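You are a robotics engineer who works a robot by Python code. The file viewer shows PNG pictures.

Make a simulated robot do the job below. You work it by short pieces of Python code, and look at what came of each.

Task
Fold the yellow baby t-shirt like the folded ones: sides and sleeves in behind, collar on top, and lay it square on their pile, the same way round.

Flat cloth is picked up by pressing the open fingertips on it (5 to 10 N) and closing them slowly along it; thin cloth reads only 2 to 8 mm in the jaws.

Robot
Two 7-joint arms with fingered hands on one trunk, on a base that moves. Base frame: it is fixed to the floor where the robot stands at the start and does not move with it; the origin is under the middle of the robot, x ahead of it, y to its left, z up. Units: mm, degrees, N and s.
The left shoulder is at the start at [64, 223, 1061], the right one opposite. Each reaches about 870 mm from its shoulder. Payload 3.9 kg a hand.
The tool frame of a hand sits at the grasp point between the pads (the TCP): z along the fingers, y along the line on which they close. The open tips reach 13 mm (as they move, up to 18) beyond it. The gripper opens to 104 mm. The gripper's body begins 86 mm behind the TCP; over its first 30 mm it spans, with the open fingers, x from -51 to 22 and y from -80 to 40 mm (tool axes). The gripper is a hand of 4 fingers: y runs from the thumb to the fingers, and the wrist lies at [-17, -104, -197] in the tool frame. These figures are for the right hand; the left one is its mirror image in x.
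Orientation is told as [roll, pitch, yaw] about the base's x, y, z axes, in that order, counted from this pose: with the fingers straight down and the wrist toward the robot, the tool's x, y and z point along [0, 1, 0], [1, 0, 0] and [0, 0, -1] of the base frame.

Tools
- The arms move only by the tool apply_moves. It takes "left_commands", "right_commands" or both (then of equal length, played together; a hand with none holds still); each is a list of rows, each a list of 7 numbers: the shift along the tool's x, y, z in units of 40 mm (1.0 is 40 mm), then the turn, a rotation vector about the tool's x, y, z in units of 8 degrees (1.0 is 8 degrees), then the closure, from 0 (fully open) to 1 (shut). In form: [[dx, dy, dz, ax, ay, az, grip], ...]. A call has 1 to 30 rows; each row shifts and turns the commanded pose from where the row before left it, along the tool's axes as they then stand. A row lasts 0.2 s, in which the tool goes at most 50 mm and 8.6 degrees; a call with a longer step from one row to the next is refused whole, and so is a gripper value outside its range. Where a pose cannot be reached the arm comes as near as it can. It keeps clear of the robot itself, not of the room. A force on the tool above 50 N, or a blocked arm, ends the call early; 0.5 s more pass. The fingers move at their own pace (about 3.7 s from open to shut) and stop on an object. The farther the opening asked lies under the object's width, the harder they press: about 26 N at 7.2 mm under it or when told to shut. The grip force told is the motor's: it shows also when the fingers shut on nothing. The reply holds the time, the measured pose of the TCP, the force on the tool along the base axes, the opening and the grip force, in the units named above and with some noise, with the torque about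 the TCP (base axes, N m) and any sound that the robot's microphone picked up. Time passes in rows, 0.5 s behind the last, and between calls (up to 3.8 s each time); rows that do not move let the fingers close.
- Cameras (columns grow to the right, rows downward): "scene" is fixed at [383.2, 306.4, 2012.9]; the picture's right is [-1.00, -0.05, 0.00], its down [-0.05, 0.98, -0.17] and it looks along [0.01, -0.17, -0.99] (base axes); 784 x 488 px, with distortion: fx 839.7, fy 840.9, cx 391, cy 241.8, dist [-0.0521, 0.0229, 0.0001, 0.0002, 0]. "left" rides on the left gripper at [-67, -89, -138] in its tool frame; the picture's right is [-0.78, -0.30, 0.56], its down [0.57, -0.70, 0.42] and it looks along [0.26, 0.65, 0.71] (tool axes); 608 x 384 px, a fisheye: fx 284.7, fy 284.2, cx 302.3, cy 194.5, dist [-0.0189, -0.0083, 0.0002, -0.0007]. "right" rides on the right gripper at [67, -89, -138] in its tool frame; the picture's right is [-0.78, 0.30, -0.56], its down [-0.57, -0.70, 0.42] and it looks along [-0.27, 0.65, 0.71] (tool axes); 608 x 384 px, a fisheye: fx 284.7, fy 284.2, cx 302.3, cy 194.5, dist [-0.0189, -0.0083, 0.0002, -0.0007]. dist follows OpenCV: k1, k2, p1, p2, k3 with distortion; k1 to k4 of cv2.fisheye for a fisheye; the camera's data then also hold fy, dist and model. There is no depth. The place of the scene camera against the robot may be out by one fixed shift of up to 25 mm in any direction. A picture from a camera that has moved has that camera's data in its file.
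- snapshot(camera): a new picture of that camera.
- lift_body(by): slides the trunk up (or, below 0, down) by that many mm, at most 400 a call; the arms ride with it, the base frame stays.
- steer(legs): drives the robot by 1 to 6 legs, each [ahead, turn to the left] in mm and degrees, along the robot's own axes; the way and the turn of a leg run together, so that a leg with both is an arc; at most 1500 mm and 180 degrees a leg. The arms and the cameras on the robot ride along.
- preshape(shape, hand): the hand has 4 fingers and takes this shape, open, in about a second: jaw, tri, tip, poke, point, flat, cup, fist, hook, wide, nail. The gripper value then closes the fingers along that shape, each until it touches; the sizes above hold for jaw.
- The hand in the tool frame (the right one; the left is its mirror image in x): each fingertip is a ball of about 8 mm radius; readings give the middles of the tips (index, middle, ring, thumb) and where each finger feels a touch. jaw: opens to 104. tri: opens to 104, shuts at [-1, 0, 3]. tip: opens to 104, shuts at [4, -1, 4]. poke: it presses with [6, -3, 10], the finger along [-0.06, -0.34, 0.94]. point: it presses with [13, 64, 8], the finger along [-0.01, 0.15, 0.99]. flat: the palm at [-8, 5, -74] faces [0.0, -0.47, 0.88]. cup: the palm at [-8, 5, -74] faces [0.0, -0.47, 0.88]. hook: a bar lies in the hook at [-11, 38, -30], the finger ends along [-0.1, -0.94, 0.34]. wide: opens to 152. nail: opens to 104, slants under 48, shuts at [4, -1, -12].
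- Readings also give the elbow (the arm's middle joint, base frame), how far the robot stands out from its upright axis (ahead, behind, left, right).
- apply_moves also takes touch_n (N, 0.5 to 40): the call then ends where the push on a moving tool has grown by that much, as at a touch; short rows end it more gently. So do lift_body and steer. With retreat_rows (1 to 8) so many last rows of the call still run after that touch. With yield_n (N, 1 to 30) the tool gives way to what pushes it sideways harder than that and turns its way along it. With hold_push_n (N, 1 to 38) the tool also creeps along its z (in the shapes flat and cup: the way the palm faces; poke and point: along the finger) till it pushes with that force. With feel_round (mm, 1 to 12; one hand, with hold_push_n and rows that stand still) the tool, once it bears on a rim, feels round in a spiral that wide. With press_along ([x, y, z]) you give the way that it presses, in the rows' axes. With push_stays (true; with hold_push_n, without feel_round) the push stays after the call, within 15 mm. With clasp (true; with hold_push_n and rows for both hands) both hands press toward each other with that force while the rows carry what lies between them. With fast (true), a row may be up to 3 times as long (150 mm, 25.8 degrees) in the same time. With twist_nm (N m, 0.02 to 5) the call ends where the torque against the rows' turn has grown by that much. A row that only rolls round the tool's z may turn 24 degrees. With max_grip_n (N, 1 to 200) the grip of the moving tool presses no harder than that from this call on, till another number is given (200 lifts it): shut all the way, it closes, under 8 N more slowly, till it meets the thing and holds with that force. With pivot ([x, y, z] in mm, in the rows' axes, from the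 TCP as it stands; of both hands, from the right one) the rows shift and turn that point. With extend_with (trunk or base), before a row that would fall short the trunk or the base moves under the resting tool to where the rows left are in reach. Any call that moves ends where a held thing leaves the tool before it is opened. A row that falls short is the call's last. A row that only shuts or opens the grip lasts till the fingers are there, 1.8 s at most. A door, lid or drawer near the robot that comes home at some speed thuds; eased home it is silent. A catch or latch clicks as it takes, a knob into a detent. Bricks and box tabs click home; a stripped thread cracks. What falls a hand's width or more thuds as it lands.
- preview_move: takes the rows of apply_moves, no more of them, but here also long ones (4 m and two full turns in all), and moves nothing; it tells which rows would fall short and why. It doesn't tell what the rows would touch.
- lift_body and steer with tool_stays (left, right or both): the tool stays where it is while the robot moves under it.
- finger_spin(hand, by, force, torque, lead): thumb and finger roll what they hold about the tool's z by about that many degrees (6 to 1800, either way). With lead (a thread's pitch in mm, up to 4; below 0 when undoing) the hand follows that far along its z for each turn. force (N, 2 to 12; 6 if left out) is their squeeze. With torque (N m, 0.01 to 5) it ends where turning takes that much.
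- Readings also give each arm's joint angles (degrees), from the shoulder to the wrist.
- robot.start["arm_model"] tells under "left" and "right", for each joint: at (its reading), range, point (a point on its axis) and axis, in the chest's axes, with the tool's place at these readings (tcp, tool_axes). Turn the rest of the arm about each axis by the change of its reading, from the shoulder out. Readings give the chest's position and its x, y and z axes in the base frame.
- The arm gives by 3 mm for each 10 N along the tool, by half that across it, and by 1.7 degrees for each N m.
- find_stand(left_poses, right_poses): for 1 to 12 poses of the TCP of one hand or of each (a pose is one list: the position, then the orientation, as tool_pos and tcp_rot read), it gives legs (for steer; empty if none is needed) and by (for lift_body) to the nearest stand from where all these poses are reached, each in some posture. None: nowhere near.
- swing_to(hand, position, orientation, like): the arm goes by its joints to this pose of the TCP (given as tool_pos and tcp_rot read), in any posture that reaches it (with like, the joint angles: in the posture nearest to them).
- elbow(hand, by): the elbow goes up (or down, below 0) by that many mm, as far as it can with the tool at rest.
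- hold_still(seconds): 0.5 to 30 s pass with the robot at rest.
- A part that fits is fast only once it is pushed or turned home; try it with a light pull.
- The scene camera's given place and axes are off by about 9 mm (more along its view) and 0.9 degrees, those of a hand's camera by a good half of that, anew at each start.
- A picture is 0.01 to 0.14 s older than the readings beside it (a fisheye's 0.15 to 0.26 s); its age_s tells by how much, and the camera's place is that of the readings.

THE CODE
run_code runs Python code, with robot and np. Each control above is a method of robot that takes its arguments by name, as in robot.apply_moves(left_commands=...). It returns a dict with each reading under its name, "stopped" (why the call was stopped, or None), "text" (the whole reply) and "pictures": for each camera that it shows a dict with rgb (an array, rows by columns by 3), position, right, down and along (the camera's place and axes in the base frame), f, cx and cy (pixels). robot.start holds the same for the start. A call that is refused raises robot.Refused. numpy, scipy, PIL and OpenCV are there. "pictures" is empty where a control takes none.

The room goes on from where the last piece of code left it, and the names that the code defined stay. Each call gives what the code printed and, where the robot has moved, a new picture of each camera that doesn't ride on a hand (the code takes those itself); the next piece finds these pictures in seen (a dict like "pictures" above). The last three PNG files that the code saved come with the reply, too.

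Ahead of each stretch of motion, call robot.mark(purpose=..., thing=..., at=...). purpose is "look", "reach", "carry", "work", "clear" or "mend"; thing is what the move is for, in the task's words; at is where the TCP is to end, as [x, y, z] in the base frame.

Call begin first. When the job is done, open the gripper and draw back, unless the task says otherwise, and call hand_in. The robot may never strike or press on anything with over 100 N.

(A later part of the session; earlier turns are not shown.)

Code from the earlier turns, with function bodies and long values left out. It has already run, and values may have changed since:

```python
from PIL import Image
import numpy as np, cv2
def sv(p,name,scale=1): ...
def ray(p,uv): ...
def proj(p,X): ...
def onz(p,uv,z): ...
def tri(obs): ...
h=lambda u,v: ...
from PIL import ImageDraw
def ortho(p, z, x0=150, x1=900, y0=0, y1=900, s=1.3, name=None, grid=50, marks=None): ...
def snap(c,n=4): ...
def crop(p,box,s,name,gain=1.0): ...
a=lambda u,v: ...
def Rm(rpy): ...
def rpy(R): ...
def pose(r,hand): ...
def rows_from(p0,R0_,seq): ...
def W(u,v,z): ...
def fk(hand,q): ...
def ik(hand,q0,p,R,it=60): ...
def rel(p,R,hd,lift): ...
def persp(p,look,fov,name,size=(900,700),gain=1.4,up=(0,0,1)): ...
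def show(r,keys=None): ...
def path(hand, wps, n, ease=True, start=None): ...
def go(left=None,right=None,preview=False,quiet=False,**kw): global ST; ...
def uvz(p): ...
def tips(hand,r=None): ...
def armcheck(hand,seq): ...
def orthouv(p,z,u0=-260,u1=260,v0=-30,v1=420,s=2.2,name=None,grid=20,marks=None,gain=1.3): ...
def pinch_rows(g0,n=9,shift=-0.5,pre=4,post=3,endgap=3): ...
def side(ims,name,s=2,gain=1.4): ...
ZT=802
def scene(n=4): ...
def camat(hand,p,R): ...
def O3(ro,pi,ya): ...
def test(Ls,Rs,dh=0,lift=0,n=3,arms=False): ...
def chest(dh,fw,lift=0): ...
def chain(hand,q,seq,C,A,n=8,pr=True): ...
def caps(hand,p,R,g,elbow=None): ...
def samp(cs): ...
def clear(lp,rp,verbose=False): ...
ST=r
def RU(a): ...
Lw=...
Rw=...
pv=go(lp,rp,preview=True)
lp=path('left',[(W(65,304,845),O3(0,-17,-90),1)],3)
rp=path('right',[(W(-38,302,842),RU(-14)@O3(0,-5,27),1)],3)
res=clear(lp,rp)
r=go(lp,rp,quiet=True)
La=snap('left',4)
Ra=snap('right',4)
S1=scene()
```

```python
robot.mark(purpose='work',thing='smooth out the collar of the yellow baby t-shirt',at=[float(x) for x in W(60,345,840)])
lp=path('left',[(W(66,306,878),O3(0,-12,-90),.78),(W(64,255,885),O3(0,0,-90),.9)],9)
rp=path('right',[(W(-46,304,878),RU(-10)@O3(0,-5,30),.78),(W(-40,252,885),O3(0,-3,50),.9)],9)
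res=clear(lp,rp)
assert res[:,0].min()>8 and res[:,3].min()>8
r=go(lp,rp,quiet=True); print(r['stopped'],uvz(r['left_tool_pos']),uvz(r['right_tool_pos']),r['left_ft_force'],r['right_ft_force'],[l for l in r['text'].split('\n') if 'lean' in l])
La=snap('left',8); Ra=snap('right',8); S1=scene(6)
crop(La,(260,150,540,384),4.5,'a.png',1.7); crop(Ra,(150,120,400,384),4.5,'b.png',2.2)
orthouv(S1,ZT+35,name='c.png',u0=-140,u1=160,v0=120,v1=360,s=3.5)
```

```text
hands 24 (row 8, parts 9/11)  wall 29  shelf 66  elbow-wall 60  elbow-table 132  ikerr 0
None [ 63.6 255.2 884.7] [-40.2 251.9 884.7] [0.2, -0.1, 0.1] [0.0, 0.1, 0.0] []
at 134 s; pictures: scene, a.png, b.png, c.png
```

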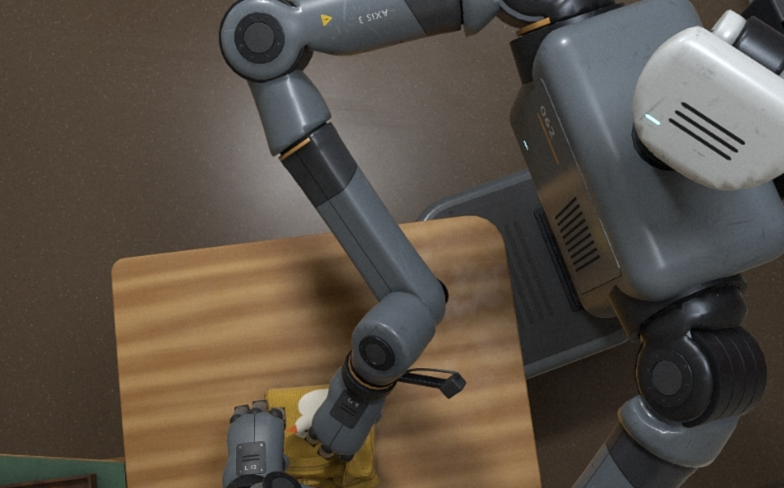

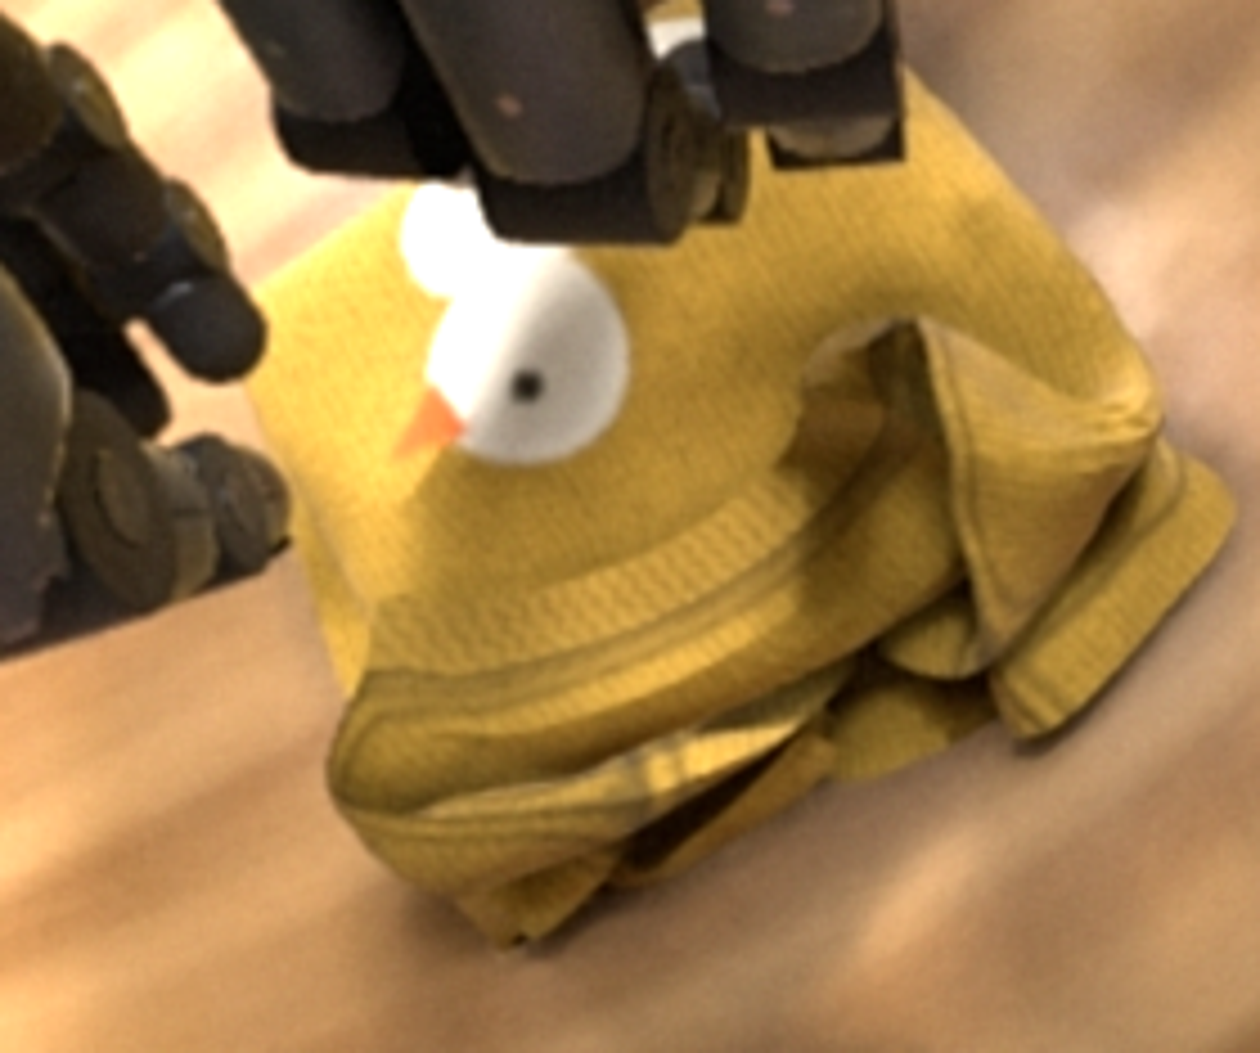

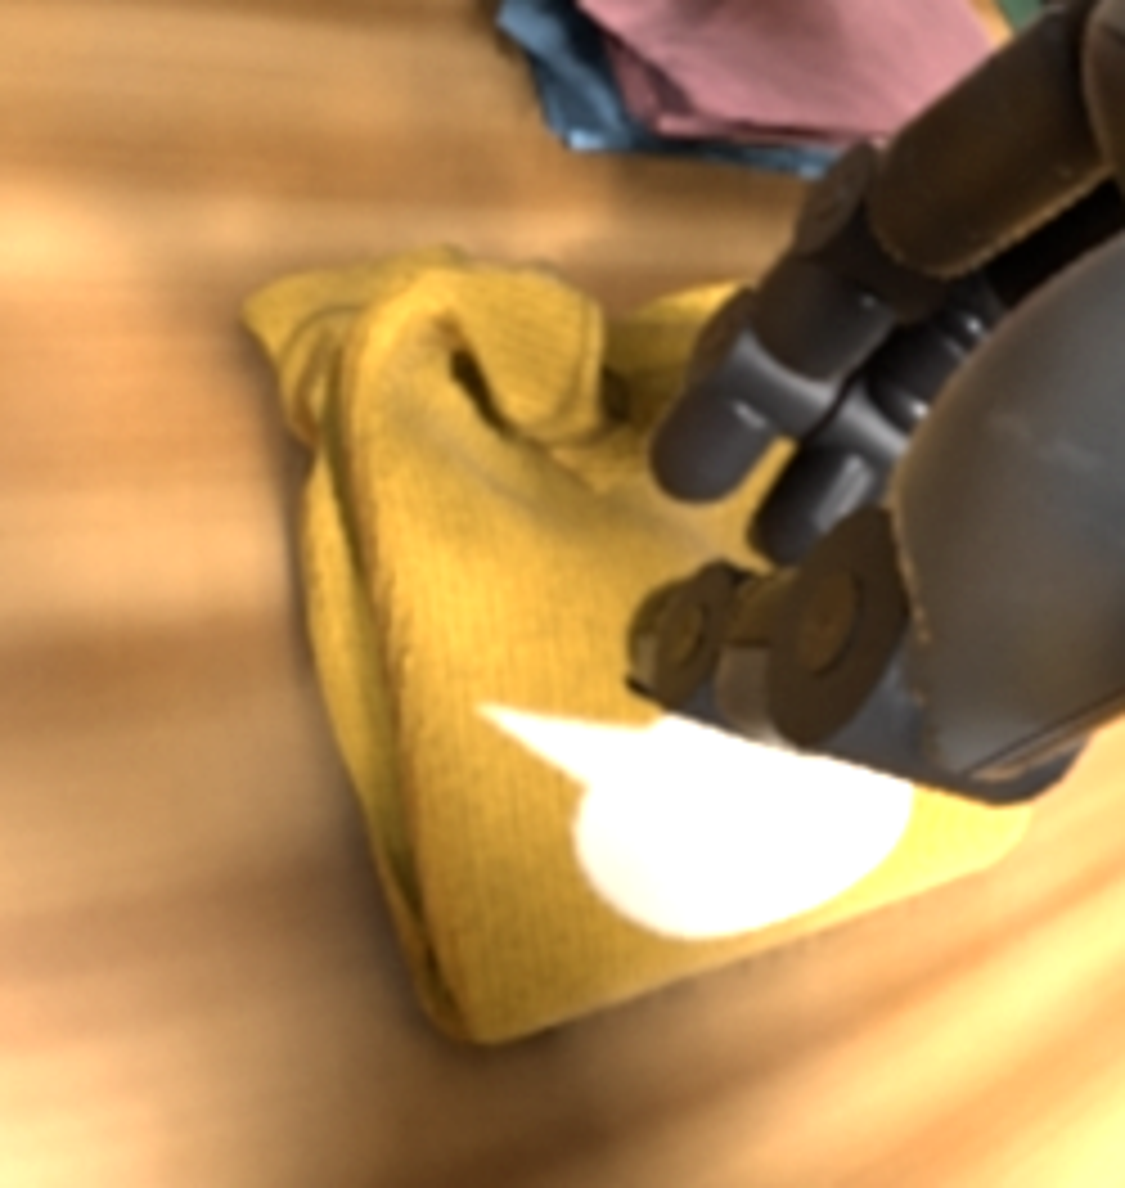

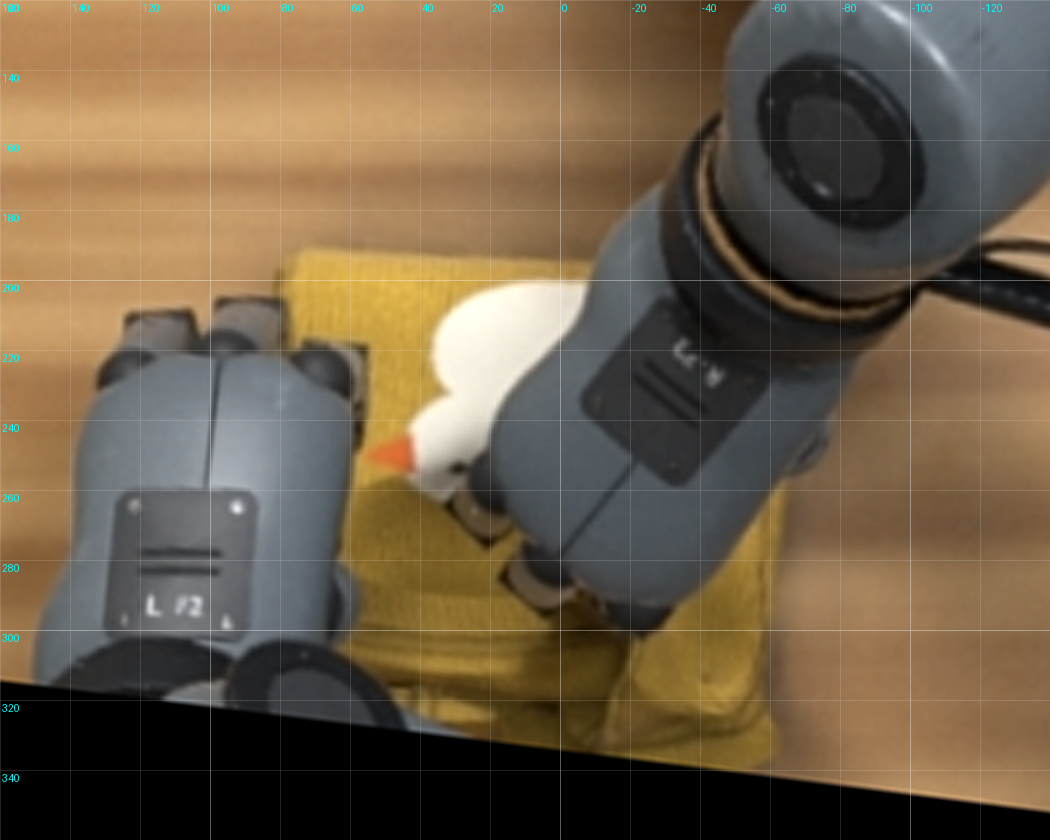

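```python
La=snap('left',3); Ra=snap('right',3); S1=scene(3)
sv(La,'La.png',2); sv(Ra,'Ra.png',2); sv(S1,'S1.png',2)
print(ST['text'] if 'text' in ST else ST.keys())
```

```text
time: 134.4
left_tool_pos: [539.5, 378.5, 884.7]
left_tcp_rot: [0.2, -0.2, -79.6]
left_ft_force: [0.2, -0.1, 0.1]
left_wrist_torque: [0.03, 0.03, -0.02]
left_finger_gap: 8.3
left_grasp_force: 0.0
left_shape: jaw
left_fingertips: [[-7.6, 12.9, 4.2], [10.5, 12.5, 4.1], [31.0, 14.9, 0.0], [-0.2, -13.2, 2.7]]
left_joint angles: [35.6, 42.1, -23.7, 99.7, 88.9, -93.0, -58.0]
left_elbow: [192.1, 492.9, 1004.0]
right_tool_pos: [438.0, 356.5, 884.7]
right_tcp_rot: [0.1, -3.3, 60.4]
right_ft_force: [0.0, 0.1, 0.0]
right_wrist_torque: [-0.02, 0.0, -0.01]
right_finger_gap: 10.4
right_grasp_force: 0.1
right_shape: jaw
right_fingertips: [[7.5, 13.1, 3.9], [-10.8, 12.5, 4.1], [-32.0, 13.3, 0.3], [0.0, -14.3, 3.0]]
right_joint angles: [79.3, 29.1, -91.9, 117.6, 32.2, -64.6, 84.1]
right_elbow: [551.8, -61.0, 1132.9]
left joints allow a turn about the tool's z of: [130.0, -70.0]
right joints allow a turn about the tool's z of: [60.0, -50.0]
trunk travel left (down, up): [-612.0, 328.0]
robot x, y, heading: [105.9, 36.0, 23.0]
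stands out: [620.0, 240.0, 470.0, 330.0]
chest position: [104.6, 36.1, 1160.3]
chest axes: [[0.9207, 0.3902, -0.0001], [-0.3902, 0.9207, -0.0005], [-0.0001, 0.0005, 1.0]]
at 134 s; pictures: La.png, Ra.png, S1.png
```

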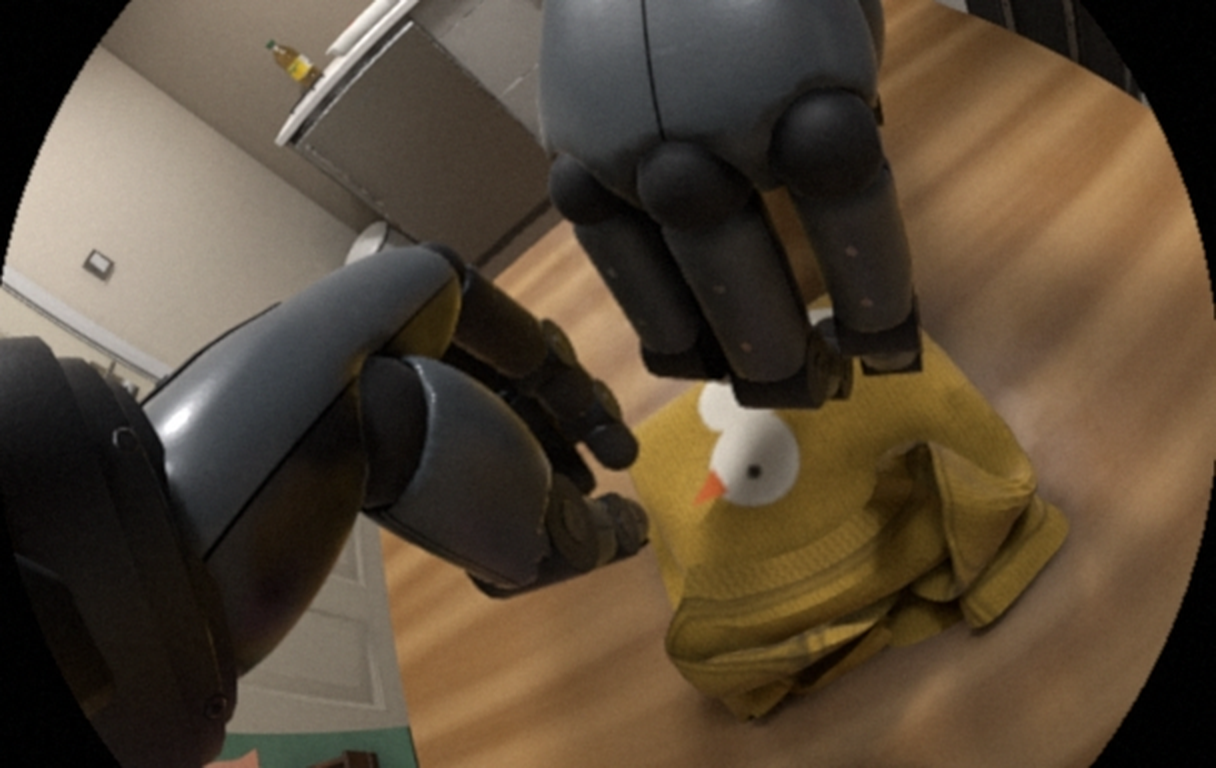

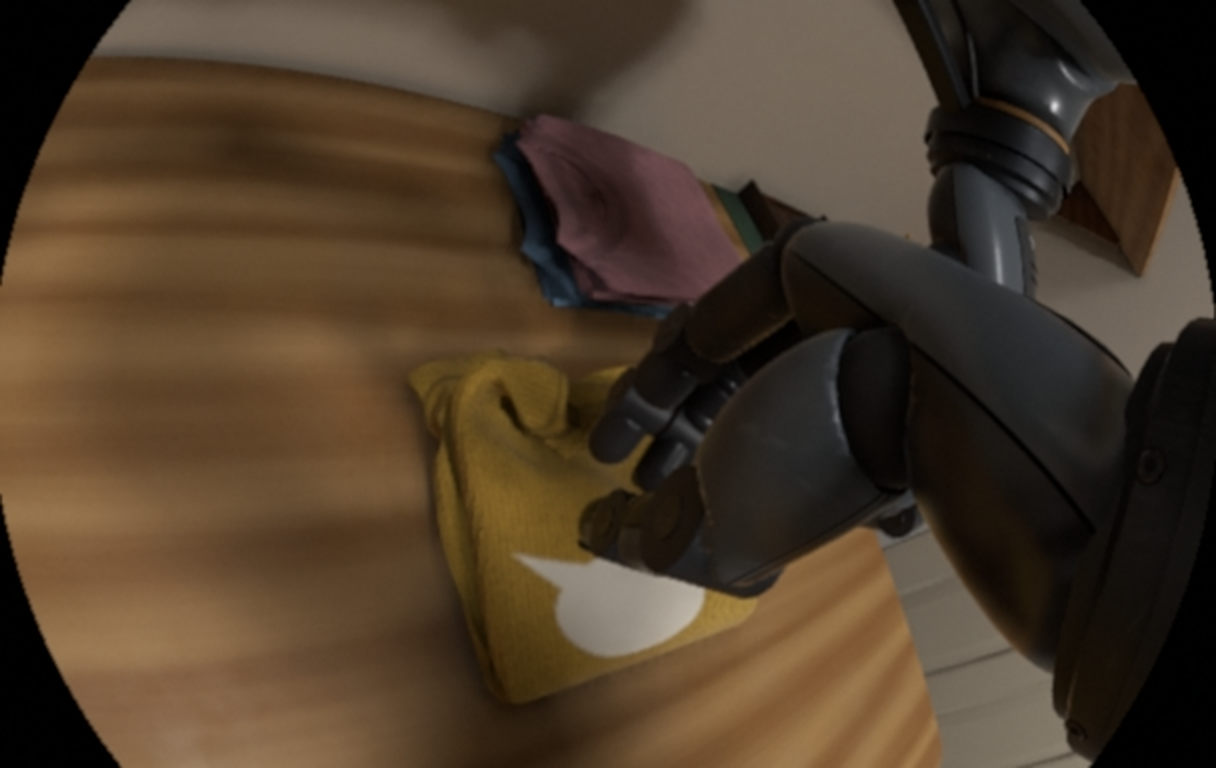

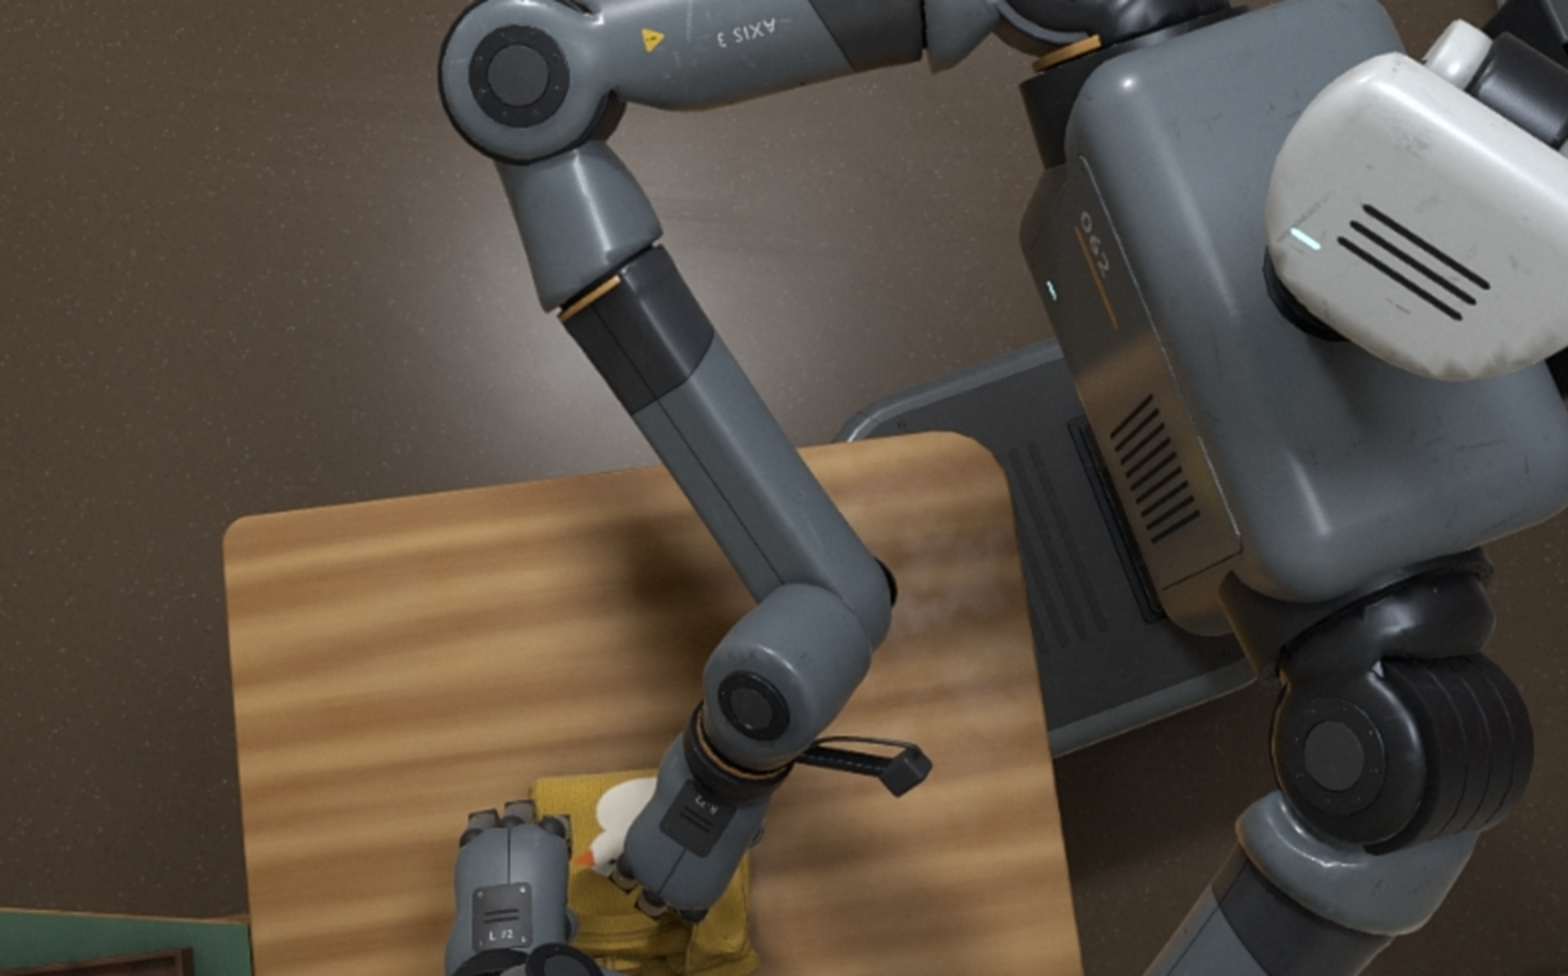

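```python
La=snap('left',6); Ra=snap('right',6); S1=scene(6)
crop(La,(300,160,550,370),5,'La.png',1.7); crop(Ra,(190,150,400,360),5,'Ra.png',1.9); crop(S1,(250,370,400,488),8,'S1.png',1.5)
print(uvz(La['position']),uvz(Ra['position']),uvz(S1['position']))
```

```text
[  -4.1  344.4 1021.1] [-153.   220.6 1016.8] [ -95.1  205.  2012.9]
at 134 s; pictures: La.png, Ra.png, S1.png
```

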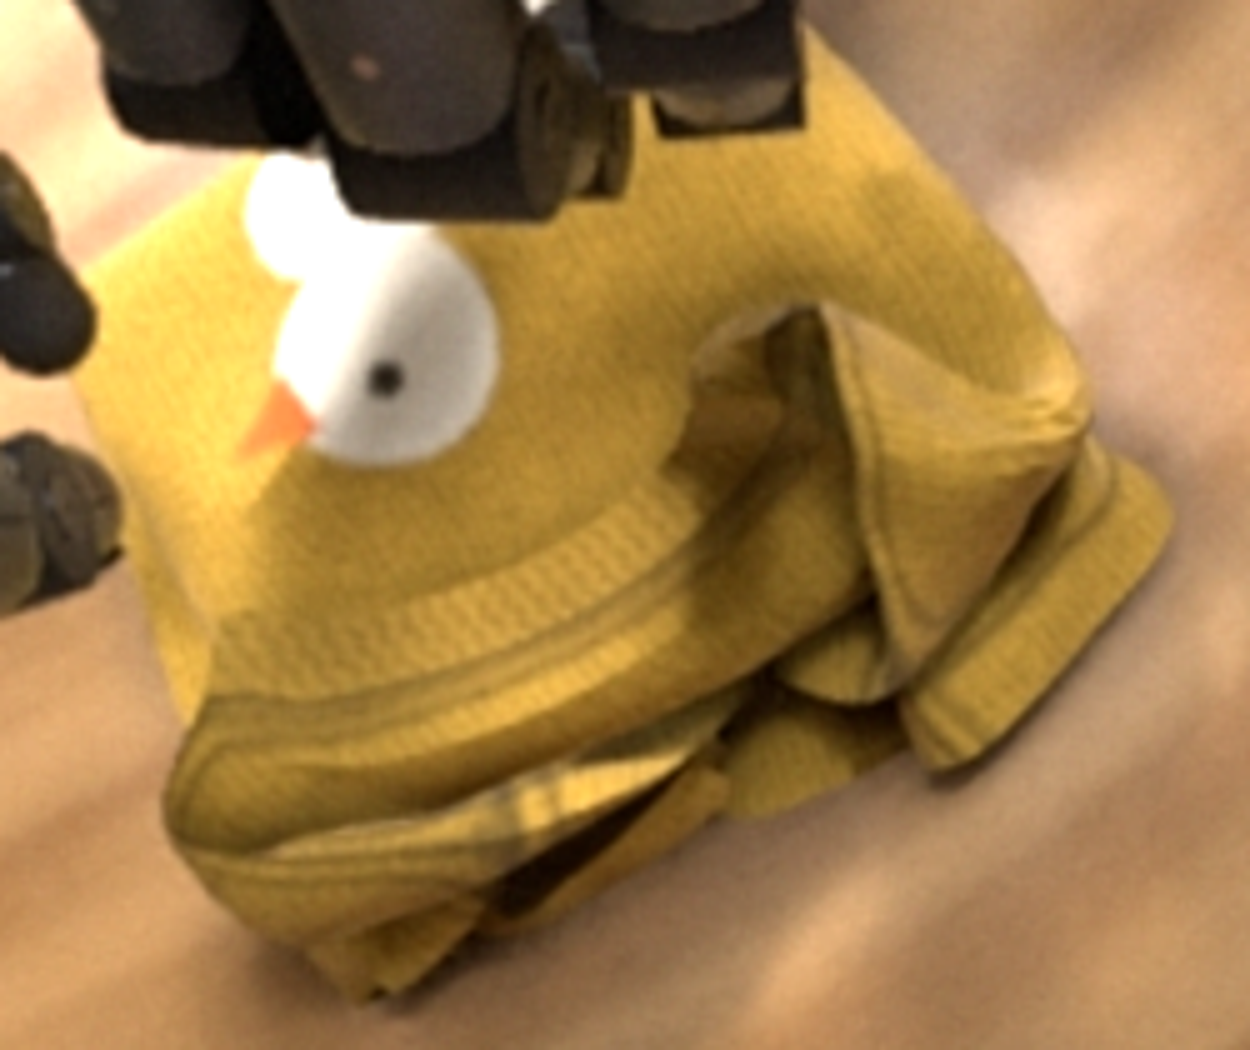

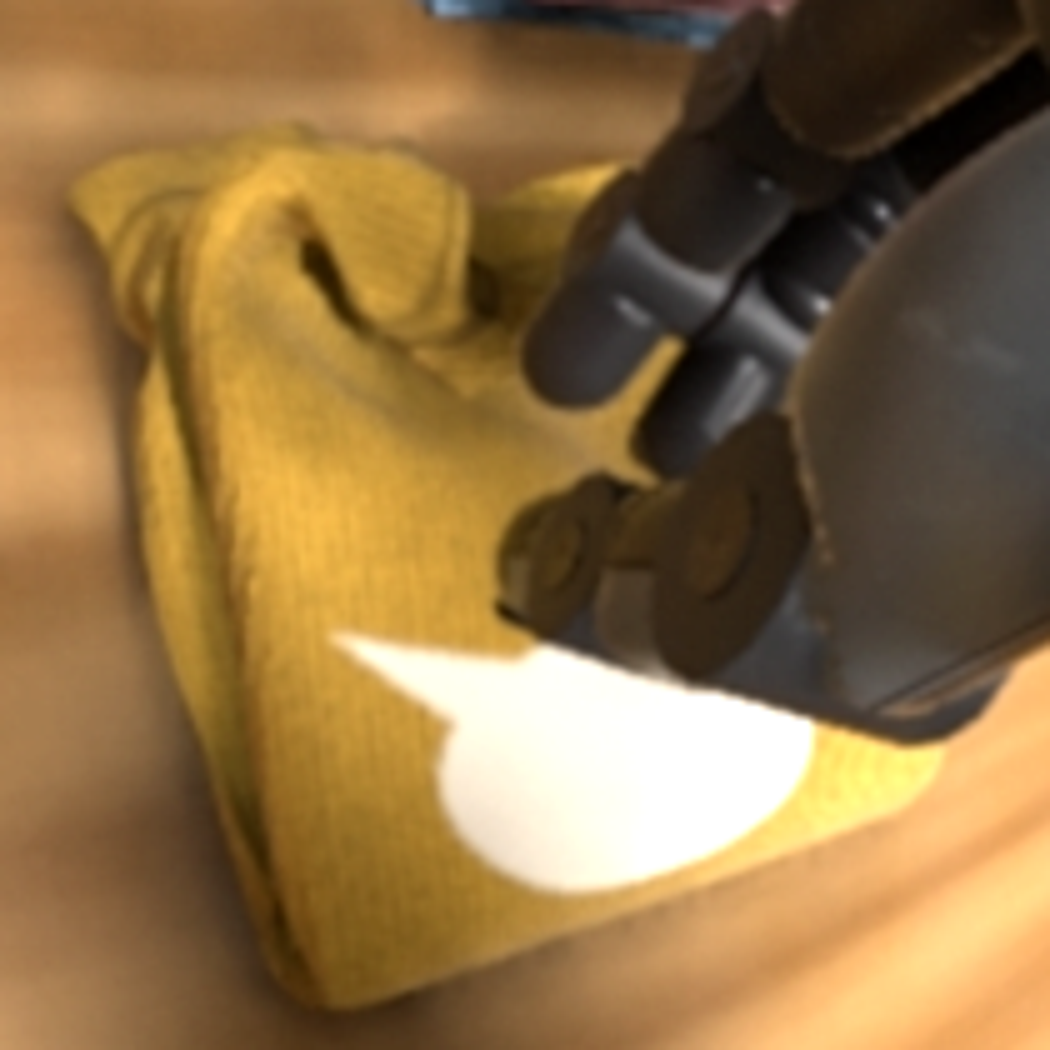

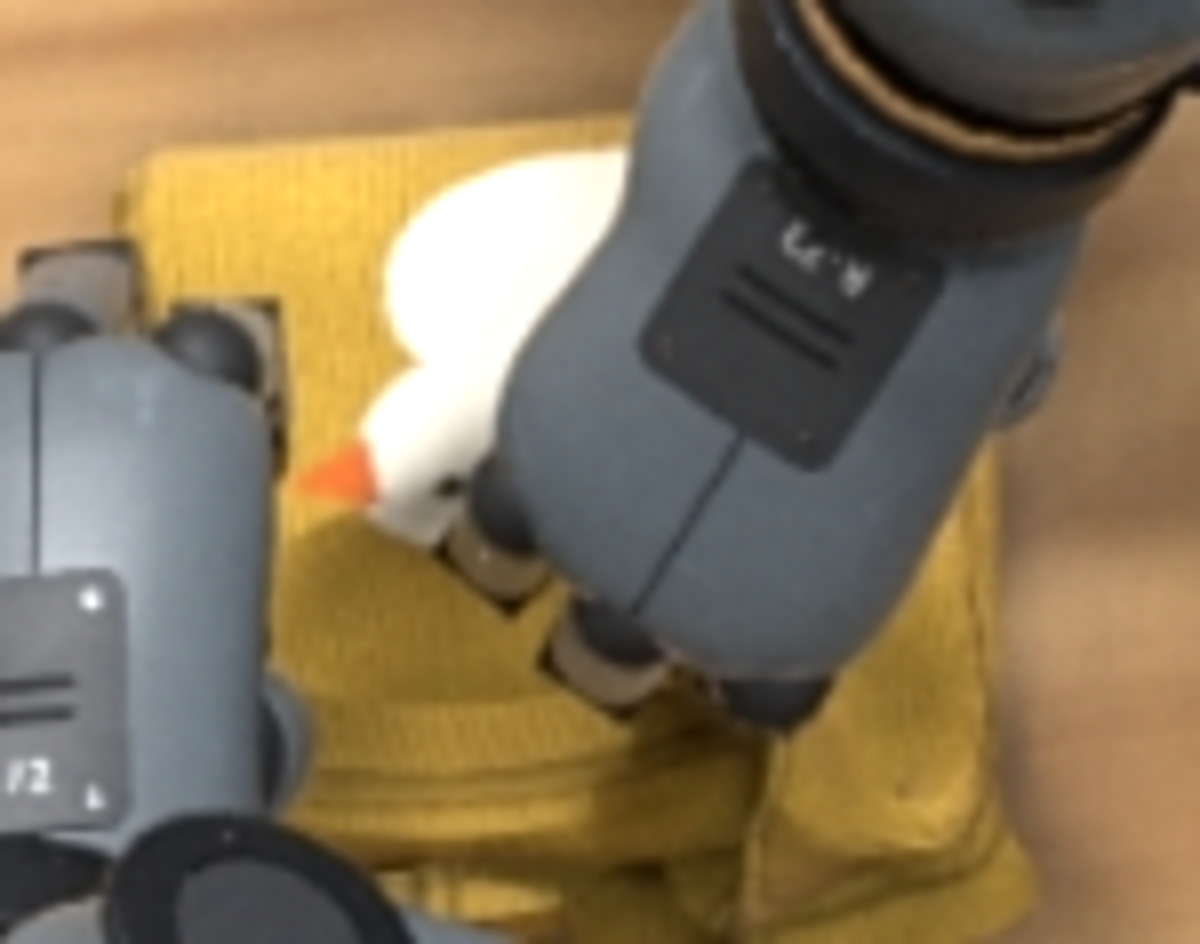

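```python
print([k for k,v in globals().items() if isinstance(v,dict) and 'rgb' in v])
print(robot.start['pictures'].keys())
p0=dict(robot.start['pictures']['scene']); 
for k in ('position','right','down','along','dist','fy','model'): p0[k]=S1[k]
orthouv(p0,805,-230,250,-20,360,2.8,'o0.png',gain=1.4)
orthouv(S1,840,-100,120,160,360,5,'o1.png',gain=1.5)
orthouv(La,835,-100,120,160,380,5,'o2.png',gain=1.7)
```

```text
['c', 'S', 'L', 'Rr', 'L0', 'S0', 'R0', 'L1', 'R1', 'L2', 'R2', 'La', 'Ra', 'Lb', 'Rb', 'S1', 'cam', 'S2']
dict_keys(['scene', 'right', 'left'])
at 134 s; pictures: o0.png, o1.png, o2.png
```

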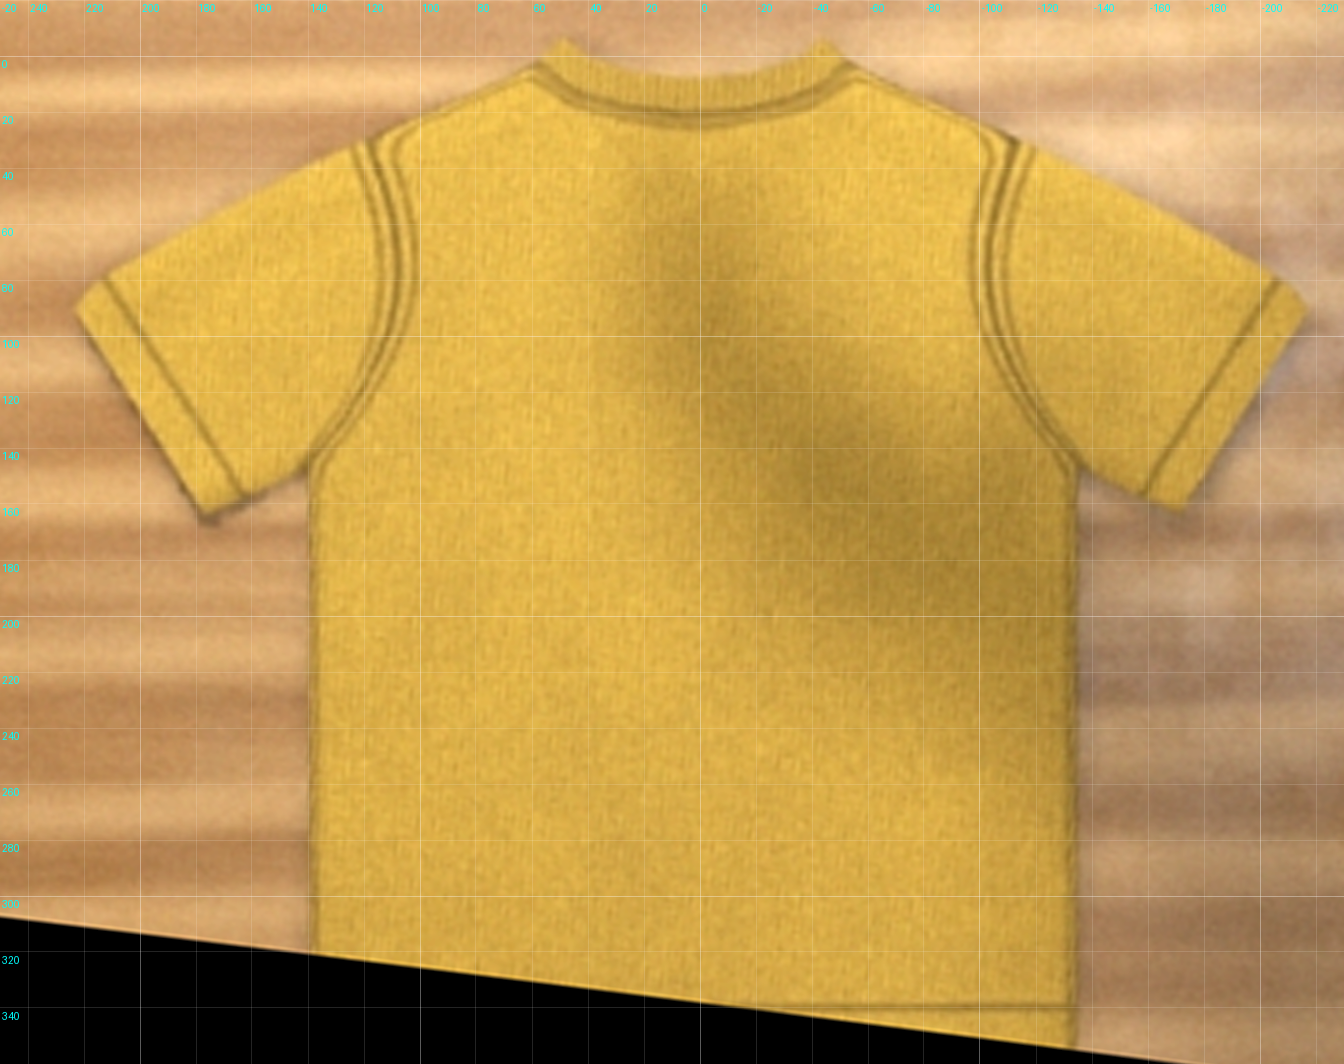

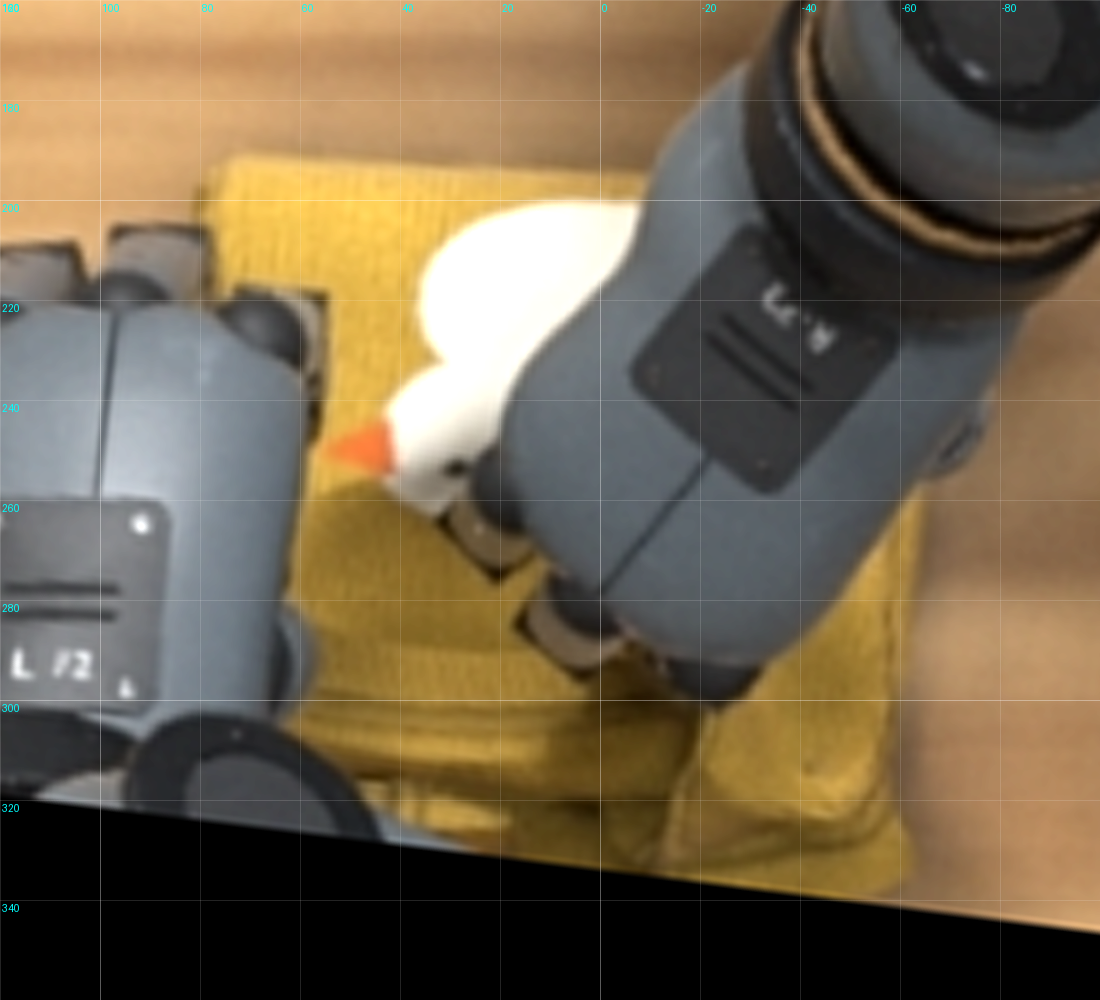

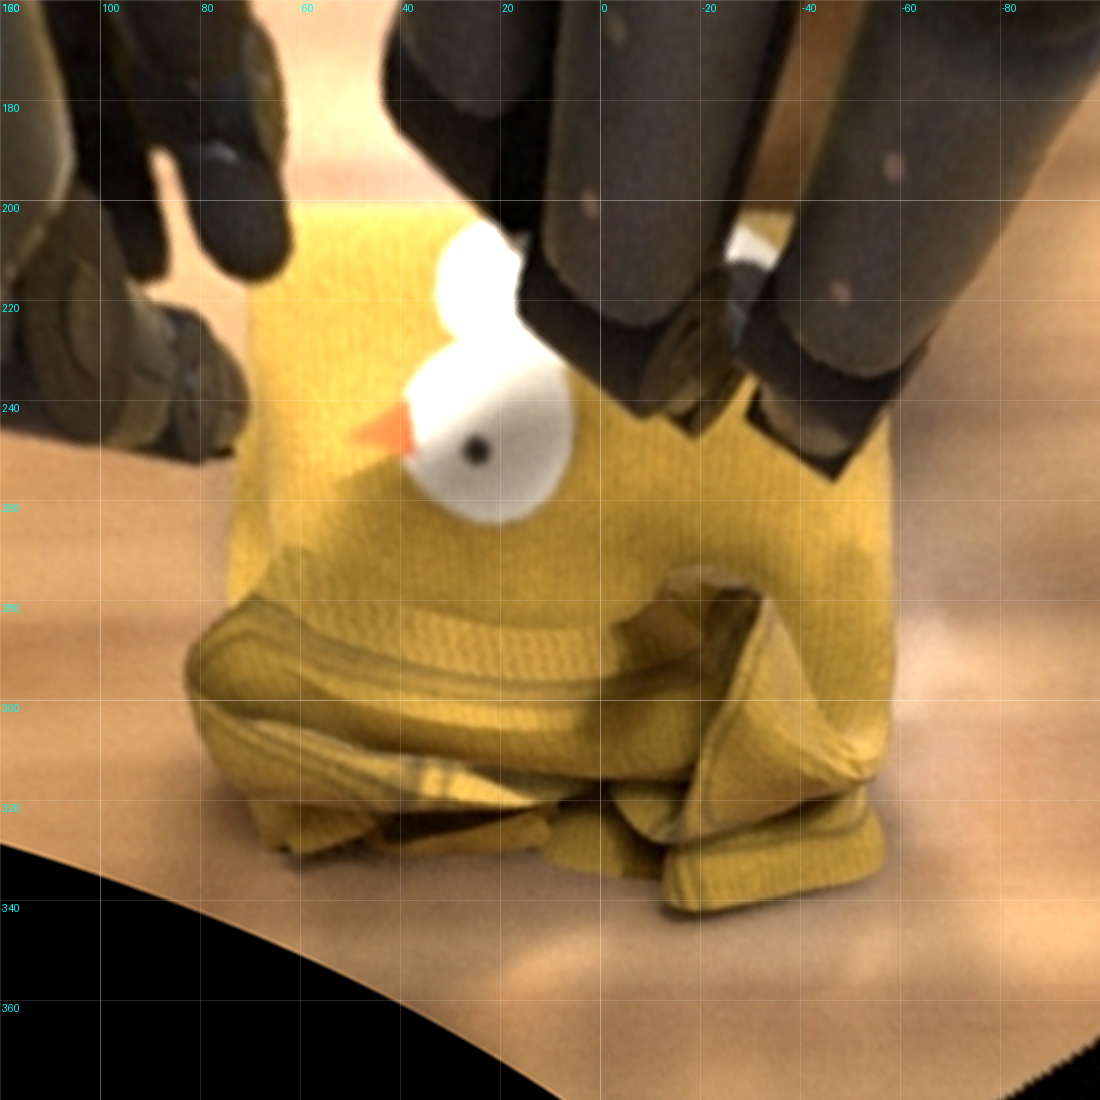

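```python
def cpx(box,s,x,y): return (box[0]+(x+0.5)/s-0.5, box[1]+(y+0.5)/s-0.5)
bL,bR,bS=(300,160,550,370),(190,150,400,360),(250,370,400,488)
def epi(src,pts,dst,box,s,name,gain=1.7,zs=range(810,881,10)):
    a=np.clip(dst['rgb']*gain,0,255).astype(np.uint8)
    im=Image.fromarray(a).crop(box); im=im.resize((int(im.width*s),int(im.height*s)),Image.BICUBIC); d=ImageDraw.Draw(im)
    cols=['red','blue','lime','cyan','magenta','white','black','orange']
    for k,(nm,uv) in enumerate(pts.items()):
        for z in zs:
            q=proj(dst,onz(src,uv,z))[0]; x,y=(q[0]-box[0]+.5)*s,(q[1]-box[1]+.5)*s
            d.ellipse([x-3,y-3,x+3,y+3],fill=cols[k%8]); d.text((x+4,y-4),nm+str(z-800),fill=cols[k%8])
    im.save(name)
pts={'a':cpx(bL,5,822,305),'b':cpx(bL,5,890,680),'c':cpx(bL,5,1080,420),'d':cpx(bL,5,665,470),'e':cpx(bL,5,220,625),'eye':cpx(bL,5,385,380),'beak':cpx(bL,5,237,455),'bd':cpx(bL,5,470,575)}
epi(La,pts,Ra,bR,5,'Ra.png',1.9); epi(La,pts,S1,bS,8,'S1.png',1.5)
for nm,q in (('eye',(455,487)),('beak',(298,487)),('c',(950,835)),('b',(750,920))):
    X,e=tri([(La,pts[nm]),(S1,cpx(bS,8,*q))]); print(nm,uvz(X).round(),e)
```

```text
eye [ 26. 254. 842.] [2.0, 2.0]
beak [ 52. 250. 839.] [3.0, 3.0]
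c [-49. 319. 855.] [1.6, 1.6]
b [-14. 330. 855.] [1.1, 1.1]
at 134 s; pictures: Ra.png, S1.png
```

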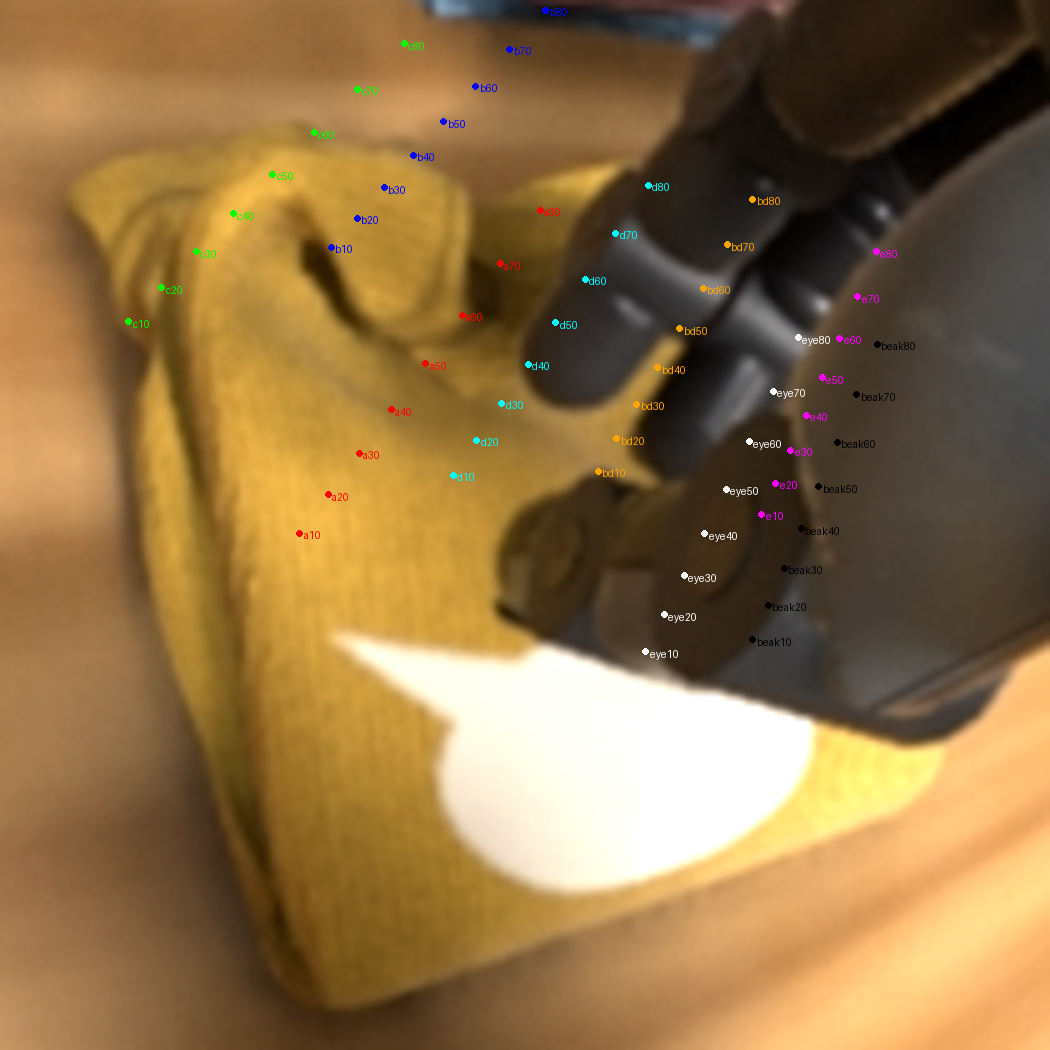

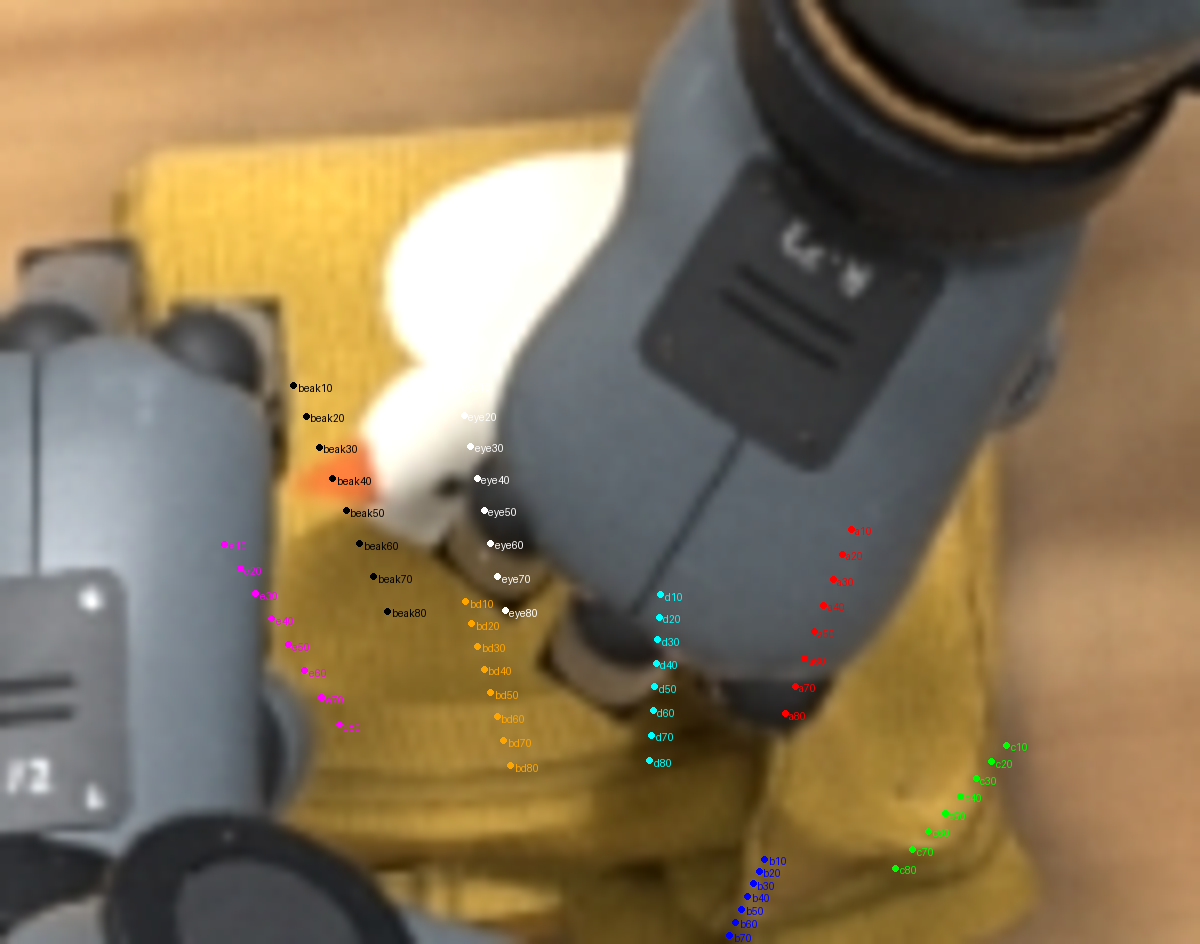

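```python
for k,z in (('a',859),('d',845),('e',850),('bd',850)): print(k,uvz(onz(La,pts[k],z)).round())
RL=O3(0,0,-90)
for ur,ul,yr in ((-36,52,50),(-34,50,60),(-32,50,70),(-36,56,60)):
    RR_=O3(0,-3,yr)
    lp=path('left',[(W(ul+2,251,862),RL,1.0),(W(ul,258,849),RL,1.0),(W(ul,300,848),RL,1.0),(W(ul+2,350,843),RL,1.0)],14)
    rp=path('right',[(W(ur,250,862),RR_,1.0),(W(ur,257,850),RR_,1.0),(W(ur,300,849),RR_,1.0),(W(ur-2,350,843),RR_,1.0)],14)
    print(ur,ul,yr); res=clear(lp,rp); print(res[:,0].round(),res[:,4].round())
```

```text
a [[-29. 288. 859.]]
d [[ -3. 289. 845.]]
e [[ 58. 276. 850.]]
bd [[ 25. 288. 850.]]
-36 52 50
hands 8 (row 5, parts 9/11)  wall 42  shelf 72  elbow-wall 49  elbow-table 130  ikerr 0
[19. 15. 11.  9.  8.  8.  8.  8.  9.  9. 10. 11. 11. 12.] [ 72.  78.  86.  97. 102. 102. 103. 103. 103. 104. 105. 106. 107. 108.]
-34 50 60
hands 2 (row 6, parts 9/11)  wall 42  shelf 72  elbow-wall 48  elbow-table 130  ikerr 0
[18. 13.  8.  5.  3.  2.  2.  3.  3.  4.  5.  6.  8.  8.] [ 72.  78.  86.  96. 102. 102. 103. 103. 103. 104. 105. 106. 107. 108.]
-32 50 70
hands 1 (row 8, parts 9/11)  wall 42  shelf 72  elbow-wall 48  elbow-table 130  ikerr 0
[18. 13.  8.  5.  2.  1.  1.  1.  1.  2.  3.  5.  6.  8.] [ 72.  78.  86.  96. 102. 102. 103. 103. 103. 104. 105. 106. 107. 108.]
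-36 56 60
hands 10 (row 5, parts 9/11)  wall 42  shelf 72  elbow-wall 50  elbow-table 131  ikerr 0
[21. 18. 15. 13. 11. 10. 10. 10. 11. 12. 13. 14. 15. 16.] [ 72.  79.  87.  98. 102. 103. 103. 103. 103. 104. 105. 106. 107. 108.]
at 134 s; pictures: none, as the robot has not moved
```

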